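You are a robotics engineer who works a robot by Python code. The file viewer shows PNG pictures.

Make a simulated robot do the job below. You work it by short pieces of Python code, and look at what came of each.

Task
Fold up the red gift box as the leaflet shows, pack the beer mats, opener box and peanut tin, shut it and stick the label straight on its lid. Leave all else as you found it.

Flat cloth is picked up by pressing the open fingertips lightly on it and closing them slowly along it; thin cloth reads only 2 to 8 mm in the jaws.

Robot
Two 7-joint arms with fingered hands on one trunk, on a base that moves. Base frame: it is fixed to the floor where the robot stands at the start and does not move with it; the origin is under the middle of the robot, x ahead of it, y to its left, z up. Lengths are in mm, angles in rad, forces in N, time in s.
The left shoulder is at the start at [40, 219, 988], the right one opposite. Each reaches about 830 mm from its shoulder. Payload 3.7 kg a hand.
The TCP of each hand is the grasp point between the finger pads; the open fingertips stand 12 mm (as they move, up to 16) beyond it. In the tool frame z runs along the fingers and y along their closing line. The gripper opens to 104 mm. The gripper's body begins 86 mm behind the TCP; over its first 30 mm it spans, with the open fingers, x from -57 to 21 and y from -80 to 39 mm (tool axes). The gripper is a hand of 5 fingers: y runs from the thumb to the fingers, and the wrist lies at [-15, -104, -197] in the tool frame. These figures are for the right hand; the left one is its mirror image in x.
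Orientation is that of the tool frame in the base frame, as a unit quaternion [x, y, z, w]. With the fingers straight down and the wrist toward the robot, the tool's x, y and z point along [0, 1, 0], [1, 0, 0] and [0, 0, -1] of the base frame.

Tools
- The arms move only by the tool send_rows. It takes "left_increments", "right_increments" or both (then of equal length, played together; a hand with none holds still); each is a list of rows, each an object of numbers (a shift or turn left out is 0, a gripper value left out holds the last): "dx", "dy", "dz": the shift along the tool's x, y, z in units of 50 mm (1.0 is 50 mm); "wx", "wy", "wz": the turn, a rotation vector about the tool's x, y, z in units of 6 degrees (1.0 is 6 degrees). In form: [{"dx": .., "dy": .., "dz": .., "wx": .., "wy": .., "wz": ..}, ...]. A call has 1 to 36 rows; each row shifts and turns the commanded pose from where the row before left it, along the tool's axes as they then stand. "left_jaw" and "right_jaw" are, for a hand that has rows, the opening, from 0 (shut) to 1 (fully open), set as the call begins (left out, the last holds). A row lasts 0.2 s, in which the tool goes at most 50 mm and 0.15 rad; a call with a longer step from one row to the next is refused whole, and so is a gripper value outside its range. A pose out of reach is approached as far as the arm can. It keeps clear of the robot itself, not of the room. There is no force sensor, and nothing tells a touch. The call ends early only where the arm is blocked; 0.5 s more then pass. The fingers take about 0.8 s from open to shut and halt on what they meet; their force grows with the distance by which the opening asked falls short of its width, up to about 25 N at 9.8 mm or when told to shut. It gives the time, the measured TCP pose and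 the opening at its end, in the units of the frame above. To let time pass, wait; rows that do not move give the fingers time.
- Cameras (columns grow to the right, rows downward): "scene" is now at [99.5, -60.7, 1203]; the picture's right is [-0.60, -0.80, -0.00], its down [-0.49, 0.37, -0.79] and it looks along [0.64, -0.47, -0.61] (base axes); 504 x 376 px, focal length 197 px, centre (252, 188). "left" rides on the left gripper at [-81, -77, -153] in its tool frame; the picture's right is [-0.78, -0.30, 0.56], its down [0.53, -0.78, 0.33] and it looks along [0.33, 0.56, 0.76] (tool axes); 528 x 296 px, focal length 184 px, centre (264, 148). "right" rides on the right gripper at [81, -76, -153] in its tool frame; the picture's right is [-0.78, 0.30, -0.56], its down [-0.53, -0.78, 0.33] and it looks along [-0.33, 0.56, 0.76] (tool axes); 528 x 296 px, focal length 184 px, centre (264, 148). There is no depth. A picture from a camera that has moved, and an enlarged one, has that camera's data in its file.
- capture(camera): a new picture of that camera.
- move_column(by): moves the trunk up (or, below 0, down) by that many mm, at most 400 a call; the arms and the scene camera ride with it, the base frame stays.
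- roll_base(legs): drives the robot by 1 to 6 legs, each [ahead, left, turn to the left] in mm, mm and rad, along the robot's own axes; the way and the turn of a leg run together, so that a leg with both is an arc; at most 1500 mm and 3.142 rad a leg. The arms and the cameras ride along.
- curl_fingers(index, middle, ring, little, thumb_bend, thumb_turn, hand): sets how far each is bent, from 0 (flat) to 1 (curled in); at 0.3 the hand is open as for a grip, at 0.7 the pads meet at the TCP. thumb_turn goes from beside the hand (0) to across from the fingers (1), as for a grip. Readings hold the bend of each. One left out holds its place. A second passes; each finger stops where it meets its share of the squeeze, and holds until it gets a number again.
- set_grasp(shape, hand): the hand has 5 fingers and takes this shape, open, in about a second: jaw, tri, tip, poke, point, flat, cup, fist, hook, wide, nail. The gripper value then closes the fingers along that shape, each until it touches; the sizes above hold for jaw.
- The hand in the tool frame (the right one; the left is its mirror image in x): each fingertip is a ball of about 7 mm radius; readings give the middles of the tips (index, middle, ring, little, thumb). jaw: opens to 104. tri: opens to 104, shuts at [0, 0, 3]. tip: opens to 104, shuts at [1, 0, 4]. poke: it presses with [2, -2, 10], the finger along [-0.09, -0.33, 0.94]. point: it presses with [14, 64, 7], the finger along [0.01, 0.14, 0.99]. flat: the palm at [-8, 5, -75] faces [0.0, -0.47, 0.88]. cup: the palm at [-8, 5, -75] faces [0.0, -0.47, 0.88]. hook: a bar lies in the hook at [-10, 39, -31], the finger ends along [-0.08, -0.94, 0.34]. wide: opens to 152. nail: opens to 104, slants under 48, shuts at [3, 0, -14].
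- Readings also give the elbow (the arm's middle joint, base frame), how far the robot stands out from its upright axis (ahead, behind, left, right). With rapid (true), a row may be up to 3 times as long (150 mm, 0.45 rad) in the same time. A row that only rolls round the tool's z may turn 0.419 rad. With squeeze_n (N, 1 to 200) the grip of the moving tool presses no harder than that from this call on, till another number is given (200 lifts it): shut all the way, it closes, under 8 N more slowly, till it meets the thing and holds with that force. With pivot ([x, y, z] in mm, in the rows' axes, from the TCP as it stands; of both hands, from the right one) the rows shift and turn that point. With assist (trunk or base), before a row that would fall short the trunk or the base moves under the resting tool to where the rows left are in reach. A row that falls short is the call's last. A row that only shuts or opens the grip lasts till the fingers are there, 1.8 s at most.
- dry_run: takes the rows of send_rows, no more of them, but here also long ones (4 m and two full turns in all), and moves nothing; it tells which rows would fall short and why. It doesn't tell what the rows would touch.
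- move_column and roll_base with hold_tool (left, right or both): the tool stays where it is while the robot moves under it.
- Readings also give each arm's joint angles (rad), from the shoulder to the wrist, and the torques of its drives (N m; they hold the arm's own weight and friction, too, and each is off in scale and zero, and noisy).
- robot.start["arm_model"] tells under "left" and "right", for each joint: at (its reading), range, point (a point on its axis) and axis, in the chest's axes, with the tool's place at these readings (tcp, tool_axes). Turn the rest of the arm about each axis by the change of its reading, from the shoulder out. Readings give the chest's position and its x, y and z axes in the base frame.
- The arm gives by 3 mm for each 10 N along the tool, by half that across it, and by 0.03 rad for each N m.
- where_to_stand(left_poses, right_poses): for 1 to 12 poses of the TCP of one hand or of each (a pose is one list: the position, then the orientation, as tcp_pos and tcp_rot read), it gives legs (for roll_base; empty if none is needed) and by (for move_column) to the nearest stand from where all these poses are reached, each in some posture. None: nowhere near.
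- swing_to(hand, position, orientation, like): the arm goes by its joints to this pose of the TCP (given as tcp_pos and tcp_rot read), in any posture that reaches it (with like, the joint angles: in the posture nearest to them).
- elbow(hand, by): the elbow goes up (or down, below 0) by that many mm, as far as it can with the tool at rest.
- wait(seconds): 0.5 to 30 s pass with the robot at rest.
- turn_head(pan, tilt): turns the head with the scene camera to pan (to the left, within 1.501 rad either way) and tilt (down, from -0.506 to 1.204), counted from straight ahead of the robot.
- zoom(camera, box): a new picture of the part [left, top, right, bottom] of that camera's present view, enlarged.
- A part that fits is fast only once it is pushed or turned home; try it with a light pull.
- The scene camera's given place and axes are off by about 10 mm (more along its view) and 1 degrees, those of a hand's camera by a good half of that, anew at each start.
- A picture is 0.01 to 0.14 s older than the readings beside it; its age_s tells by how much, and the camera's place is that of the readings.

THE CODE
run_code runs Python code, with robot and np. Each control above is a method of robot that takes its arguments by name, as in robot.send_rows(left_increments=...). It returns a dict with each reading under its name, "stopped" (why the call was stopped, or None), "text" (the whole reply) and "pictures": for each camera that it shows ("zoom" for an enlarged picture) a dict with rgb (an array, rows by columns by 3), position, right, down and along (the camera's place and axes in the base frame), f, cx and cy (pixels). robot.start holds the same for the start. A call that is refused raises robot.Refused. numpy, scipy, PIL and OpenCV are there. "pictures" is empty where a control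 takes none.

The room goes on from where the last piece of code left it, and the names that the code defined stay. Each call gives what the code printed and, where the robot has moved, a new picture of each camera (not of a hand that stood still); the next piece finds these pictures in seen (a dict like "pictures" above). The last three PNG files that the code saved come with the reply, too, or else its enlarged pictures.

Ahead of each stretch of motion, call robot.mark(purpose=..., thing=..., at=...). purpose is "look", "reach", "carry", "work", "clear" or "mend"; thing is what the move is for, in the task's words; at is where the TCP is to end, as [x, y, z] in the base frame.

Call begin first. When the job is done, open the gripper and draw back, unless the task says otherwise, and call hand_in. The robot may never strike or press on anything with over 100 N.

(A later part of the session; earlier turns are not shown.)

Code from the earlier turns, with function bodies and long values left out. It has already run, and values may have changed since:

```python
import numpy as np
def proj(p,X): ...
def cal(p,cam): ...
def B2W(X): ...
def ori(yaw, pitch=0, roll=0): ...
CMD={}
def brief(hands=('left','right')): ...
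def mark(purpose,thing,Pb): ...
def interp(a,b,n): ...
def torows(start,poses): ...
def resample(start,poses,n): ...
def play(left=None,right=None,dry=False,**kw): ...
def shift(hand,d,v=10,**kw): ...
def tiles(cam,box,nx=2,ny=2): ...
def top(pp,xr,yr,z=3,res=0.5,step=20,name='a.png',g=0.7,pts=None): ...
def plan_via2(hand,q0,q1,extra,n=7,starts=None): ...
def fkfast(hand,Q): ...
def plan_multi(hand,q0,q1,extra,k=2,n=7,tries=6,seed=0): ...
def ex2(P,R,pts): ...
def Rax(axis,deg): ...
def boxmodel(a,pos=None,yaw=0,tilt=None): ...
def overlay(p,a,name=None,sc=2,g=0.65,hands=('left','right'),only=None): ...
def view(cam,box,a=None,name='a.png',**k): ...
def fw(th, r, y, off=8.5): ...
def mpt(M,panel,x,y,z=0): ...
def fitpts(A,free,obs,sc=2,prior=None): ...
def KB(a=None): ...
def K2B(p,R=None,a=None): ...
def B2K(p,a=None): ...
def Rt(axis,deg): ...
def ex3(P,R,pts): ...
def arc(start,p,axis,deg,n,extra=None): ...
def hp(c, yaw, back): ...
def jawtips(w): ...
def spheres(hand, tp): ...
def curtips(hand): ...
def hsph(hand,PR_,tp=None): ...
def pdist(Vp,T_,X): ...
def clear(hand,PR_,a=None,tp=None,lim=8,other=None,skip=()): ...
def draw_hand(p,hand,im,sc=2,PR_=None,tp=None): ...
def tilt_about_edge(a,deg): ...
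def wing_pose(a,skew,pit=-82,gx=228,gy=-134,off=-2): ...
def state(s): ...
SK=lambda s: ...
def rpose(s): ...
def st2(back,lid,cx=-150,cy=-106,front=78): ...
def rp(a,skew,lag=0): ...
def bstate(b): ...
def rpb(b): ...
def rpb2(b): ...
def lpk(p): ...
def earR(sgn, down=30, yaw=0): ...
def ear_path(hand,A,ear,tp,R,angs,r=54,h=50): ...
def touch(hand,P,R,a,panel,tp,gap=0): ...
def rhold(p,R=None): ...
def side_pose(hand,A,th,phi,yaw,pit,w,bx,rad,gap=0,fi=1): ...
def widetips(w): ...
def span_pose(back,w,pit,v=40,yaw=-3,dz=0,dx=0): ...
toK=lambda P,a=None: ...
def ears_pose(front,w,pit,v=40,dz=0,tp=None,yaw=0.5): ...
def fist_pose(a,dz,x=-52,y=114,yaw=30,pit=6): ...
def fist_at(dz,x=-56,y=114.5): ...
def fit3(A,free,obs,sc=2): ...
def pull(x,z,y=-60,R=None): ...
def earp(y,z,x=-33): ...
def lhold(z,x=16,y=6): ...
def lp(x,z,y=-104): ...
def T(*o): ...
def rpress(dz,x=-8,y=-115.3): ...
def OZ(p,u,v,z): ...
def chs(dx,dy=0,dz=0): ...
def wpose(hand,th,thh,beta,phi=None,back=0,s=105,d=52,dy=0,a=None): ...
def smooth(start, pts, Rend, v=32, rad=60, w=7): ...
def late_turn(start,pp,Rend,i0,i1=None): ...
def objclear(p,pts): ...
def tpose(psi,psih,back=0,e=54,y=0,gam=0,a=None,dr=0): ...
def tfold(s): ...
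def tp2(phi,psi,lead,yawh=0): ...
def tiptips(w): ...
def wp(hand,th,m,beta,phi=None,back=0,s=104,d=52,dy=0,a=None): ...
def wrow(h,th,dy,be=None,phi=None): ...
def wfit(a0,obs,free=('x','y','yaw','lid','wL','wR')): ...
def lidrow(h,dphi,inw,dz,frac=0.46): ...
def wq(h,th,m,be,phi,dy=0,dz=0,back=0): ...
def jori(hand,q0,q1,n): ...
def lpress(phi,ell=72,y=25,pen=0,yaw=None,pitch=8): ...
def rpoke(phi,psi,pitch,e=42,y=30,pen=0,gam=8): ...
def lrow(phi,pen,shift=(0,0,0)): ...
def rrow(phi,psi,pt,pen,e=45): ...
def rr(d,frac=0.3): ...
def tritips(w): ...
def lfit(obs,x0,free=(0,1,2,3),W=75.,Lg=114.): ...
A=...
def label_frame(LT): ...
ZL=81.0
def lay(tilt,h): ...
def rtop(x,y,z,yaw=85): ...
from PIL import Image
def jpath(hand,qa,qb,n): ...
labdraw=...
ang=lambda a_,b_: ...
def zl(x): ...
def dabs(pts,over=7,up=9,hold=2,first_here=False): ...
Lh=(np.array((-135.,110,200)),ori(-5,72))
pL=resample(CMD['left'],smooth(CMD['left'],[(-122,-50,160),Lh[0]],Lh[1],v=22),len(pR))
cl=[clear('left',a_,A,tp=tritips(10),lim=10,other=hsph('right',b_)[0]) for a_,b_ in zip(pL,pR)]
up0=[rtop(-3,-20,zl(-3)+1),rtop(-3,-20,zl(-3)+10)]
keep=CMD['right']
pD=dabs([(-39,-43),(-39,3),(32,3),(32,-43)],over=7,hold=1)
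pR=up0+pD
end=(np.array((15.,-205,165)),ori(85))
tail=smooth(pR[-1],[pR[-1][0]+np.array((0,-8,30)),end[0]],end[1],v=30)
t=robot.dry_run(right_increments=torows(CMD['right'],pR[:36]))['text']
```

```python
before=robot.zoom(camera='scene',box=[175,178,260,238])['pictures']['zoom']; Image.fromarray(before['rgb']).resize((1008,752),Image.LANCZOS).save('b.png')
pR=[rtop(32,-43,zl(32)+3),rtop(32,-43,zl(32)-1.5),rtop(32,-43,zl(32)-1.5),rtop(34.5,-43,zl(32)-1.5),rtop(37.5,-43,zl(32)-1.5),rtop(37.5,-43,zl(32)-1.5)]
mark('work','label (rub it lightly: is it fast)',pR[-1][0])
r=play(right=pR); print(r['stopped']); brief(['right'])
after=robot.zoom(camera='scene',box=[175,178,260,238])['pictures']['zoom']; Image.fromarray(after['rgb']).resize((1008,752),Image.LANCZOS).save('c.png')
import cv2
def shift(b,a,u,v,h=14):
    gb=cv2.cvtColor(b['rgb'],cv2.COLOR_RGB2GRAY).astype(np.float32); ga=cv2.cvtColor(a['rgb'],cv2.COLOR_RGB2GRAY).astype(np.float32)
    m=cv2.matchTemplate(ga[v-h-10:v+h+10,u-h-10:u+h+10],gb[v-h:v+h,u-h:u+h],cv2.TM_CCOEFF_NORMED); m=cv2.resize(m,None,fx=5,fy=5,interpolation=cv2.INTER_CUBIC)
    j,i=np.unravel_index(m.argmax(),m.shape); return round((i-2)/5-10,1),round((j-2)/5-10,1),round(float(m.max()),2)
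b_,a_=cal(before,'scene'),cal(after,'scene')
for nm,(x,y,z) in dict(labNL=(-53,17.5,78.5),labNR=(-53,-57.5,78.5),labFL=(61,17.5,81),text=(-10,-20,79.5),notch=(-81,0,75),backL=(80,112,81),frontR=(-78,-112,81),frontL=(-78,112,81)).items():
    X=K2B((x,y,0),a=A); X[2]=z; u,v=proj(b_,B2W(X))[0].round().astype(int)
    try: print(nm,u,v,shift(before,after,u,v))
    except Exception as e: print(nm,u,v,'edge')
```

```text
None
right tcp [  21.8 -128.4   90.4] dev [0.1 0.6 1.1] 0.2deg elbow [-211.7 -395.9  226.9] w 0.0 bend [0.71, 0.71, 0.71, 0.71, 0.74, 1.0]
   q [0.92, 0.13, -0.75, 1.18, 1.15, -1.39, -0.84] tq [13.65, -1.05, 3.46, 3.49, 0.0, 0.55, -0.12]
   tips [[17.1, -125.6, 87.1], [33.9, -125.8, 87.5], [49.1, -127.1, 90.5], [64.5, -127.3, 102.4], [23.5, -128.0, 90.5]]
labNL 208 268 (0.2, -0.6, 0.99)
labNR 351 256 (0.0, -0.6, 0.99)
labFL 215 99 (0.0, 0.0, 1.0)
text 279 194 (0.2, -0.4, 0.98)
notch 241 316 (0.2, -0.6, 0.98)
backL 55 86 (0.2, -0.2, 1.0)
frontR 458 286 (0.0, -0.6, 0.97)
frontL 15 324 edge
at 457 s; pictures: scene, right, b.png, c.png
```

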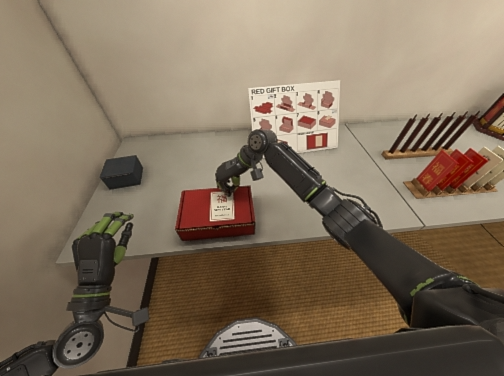

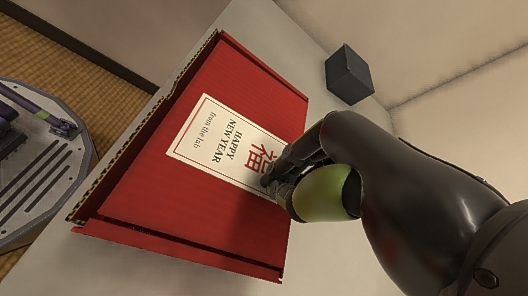

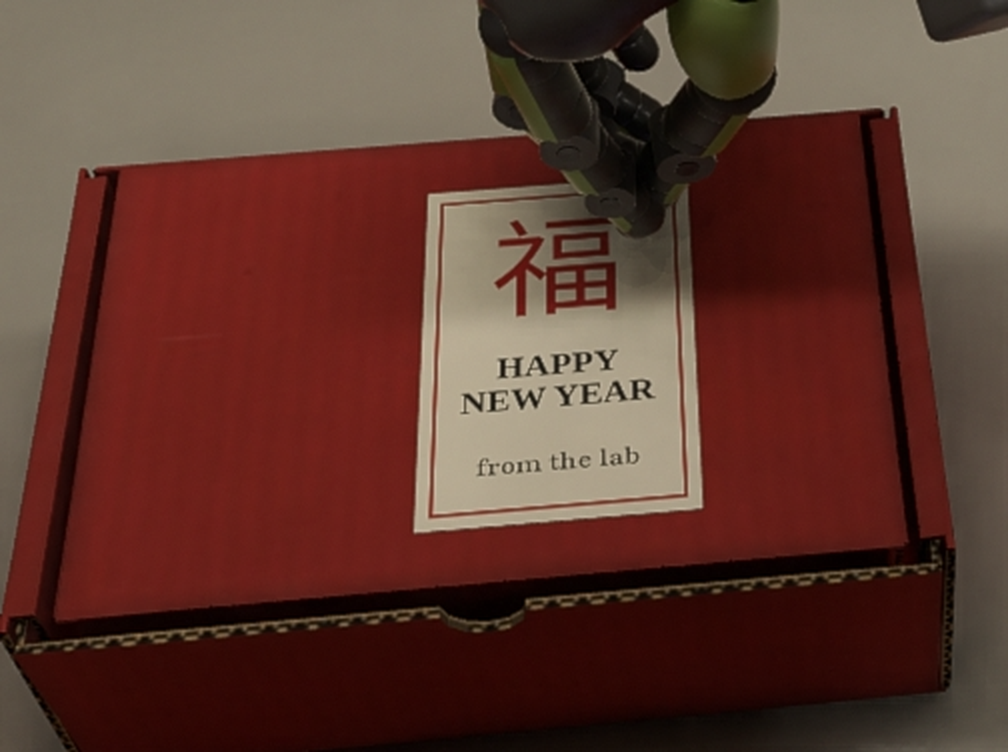

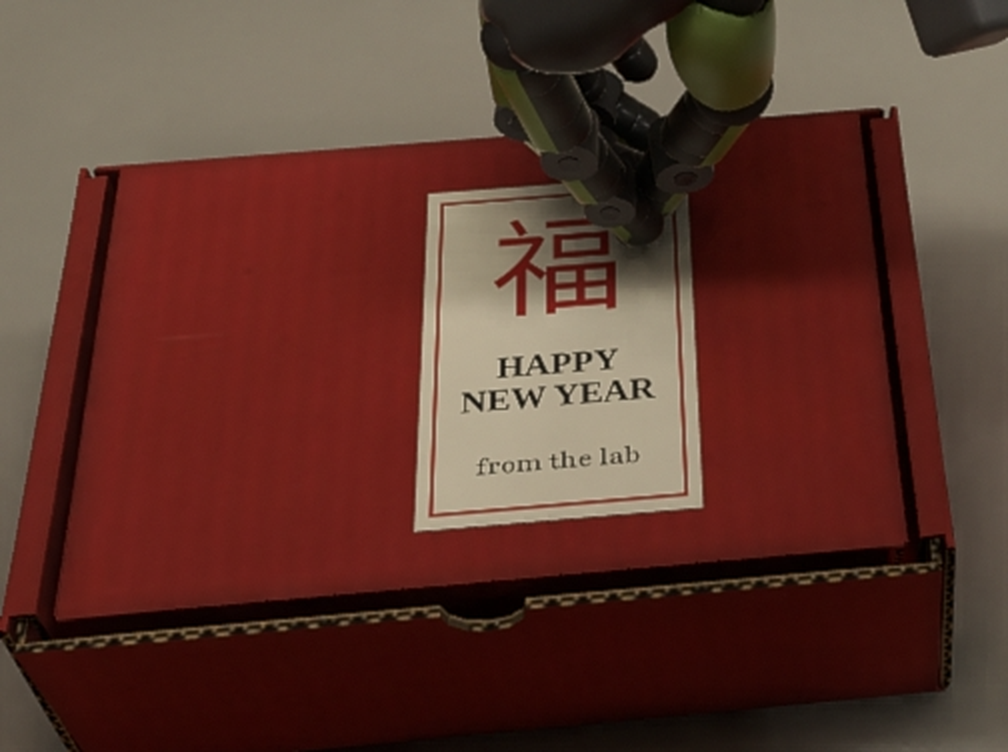

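```python
P0,R0=CMD['right']
lift=[(P0+np.array((0,0,8)),R0),(P0+np.array((-1,-4,26)),R0)]
Re=(np.array((-70.,-310,205)),ori(70))
back=smooth(lift[-1],[lift[-1][0]+np.array((-8,-40,45)),Re[0]],Re[1],v=30)
t=robot.dry_run(right_increments=torows(CMD['right'],lift+back))['text']; print(t[:200],len(back))
cl=[clear('right',x,A,tp=jawtips(104),lim=12) for x in back]; print(cl)
if t.startswith('every row') and not any(cl):
    mark('clear','red gift box',Re[0])
    r=play(right=lift)
    r=play(right=back,left=[CMD['left']]*len(back),left_jaw=1.0,right_jaw=1.0); print(r['stopped']); brief(['left','right'])
    ps=view('scene',[170,175,265,246],None,'a.png')
    p=robot.capture(camera='scene')['pictures']['scene']; Image.fromarray(p['rgb']).resize((1008,752),Image.LANCZOS).save('s.png')
    Image.fromarray(robot.start['pictures']['scene']['rgb']).resize((1008,752),Image.LANCZOS).save('s0.png')
```

```text
every row is in reach
right fingertips at the last pose, as now bent (base frame): [[430.0, -464.0, 980.0], [443.0, -474.0, 981.0], [456.0, -483.0, 984.0], [469.0, -493.0, 996.0], [435.0, -470.0, 984. 9
[{}, {}, {}, {}, {}, {}, {}, {}, {}]
None
left tcp [-135.3  111.9  200.2] dev [-0.3  1.9  0.2] 0.3deg elbow [-527.2  354.4  272.5] w 98.1 bend [0.3, 0.3, 0.95, 0.96, 0.34, 0.97]
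   q [-0.52, 1.12, -0.46, 2.32, 1.47, 1.06, -0.94] tq [1.97, 7.71, 3.92, 5.71, -0.95, 0.79, 0.15]
   tips [[-114.9, 101.2, 255.8], [-113.0, 119.6, 255.1], [-187.5, 141.5, 210.3], [-194.4, 152.8, 212.0], [-152.6, 113.1, 144.5]]
right tcp [ -70.  -312.2  204.3] dev [ 0.  -2.2 -0.7] 0.4deg elbow [-288.  -559.6  237.9] w 103.2 bend [0.31, 0.3, 0.3, 0.31, 0.3, 0.97]
   q [0.75, 0.68, -0.44, 1.91, 1.38, -1.61, -0.42] tq [11.55, 3.42, 4.64, 2.35, 0.42, 0.55, -0.01]
   tips [[-55.4, -256.6, 201.2], [-38.9, -260.1, 200.5], [-23.6, -266.8, 205.1], [-10.7, -274.0, 223.4], [-90.2, -367.5, 201.5]]
at 461 s; pictures: scene, right, left, a.png, s.png, s0.png
```

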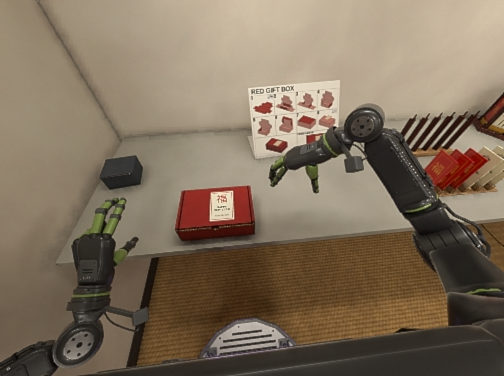

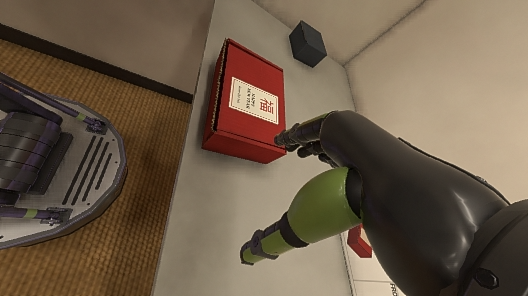

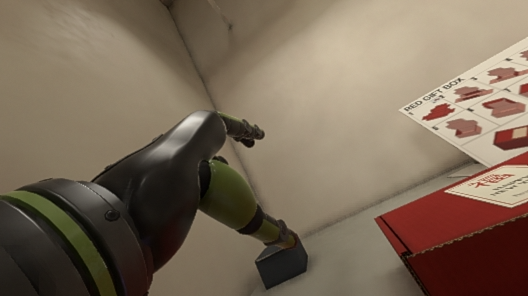

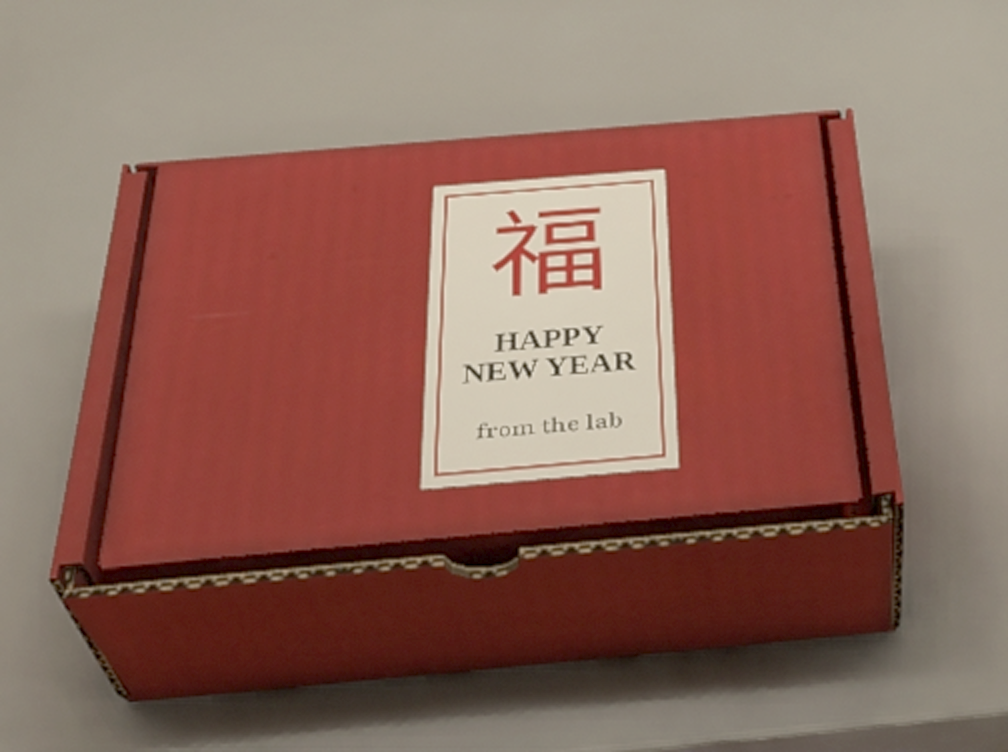

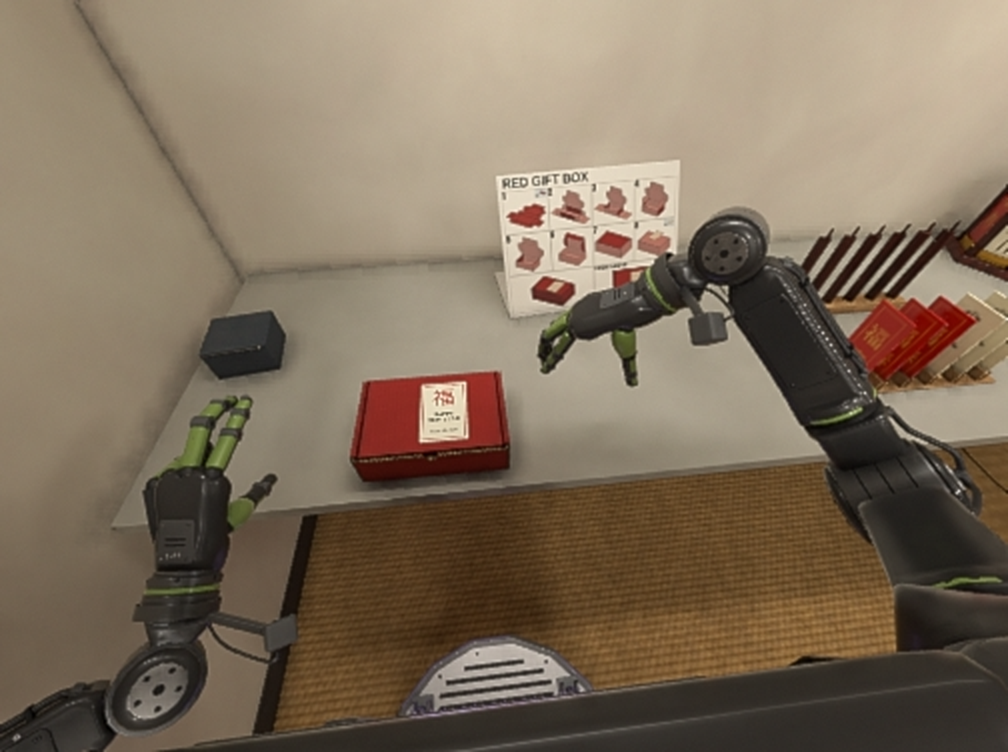

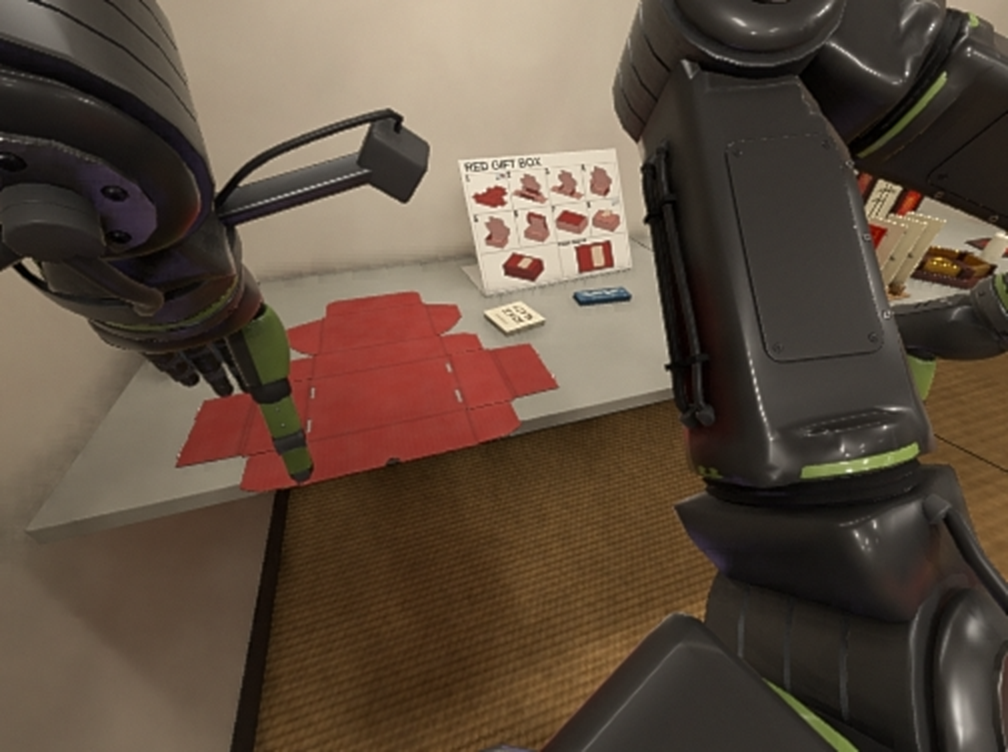

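```python
Lc={k:OZ(ps,u,v,z) for k,(u,v,z) in dict(FL=(433,186,80.7),FR=(665,169,80.7),NL=(420,490,78.4),NR=(679,467,78.4)).items()}
Bc={k:OZ(ps,u,v,z) for k,(u,v,z) in dict(FL=(156,166,81),FR=(820,114,81),NL=(99,567,78),NR=(860,500,78)).items()}
def yawof(C):
    ex=C['FL']+C['FR']-C['NL']-C['NR']; ey=C['FL']+C['NL']-C['FR']-C['NR']
    return round(np.degrees(np.arctan2(ex[1],ex[0])),2),round(np.degrees(np.arctan2(-ey[0],ey[1])),2)
print('label',yawof(Lc),'lid',yawof(Bc),'centre offset',(np.mean(list(Lc.values()),0)-np.mean(list(Bc.values()),0)).round(1))
z=view('right',[170,25,340,175],None,'b.png'); z=view('left',[350,130,528,296],None,'c.png')
```

```text
label (-0.75, -0.68) lid (-0.69, -0.49) centre offset [ -1.2 -19.    0.1]
at 464 s; pictures: b.png, c.png
```

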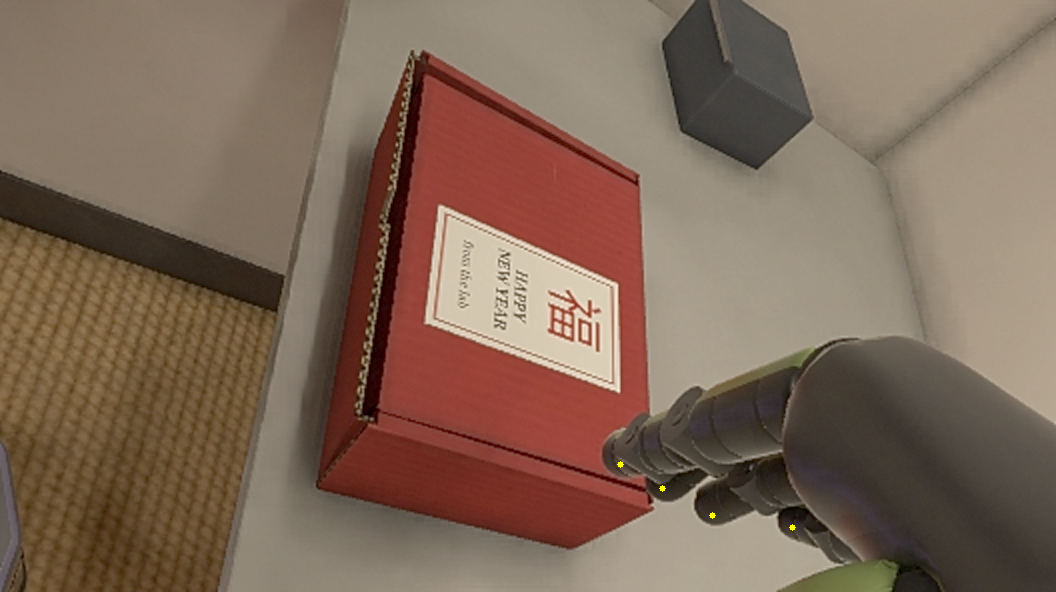

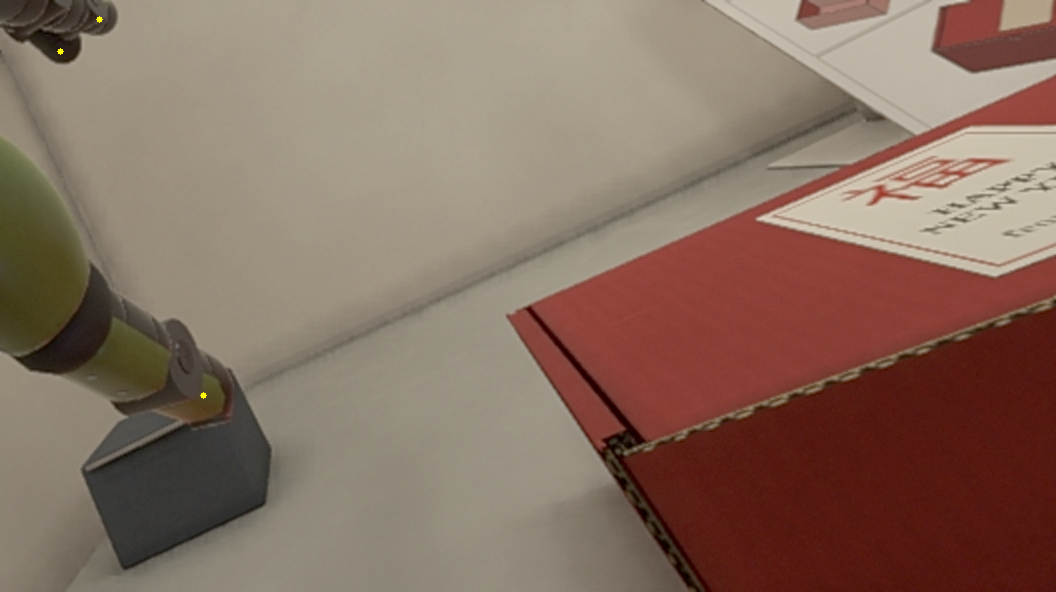

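Request:
hand_in()

```text
Handed in.
```

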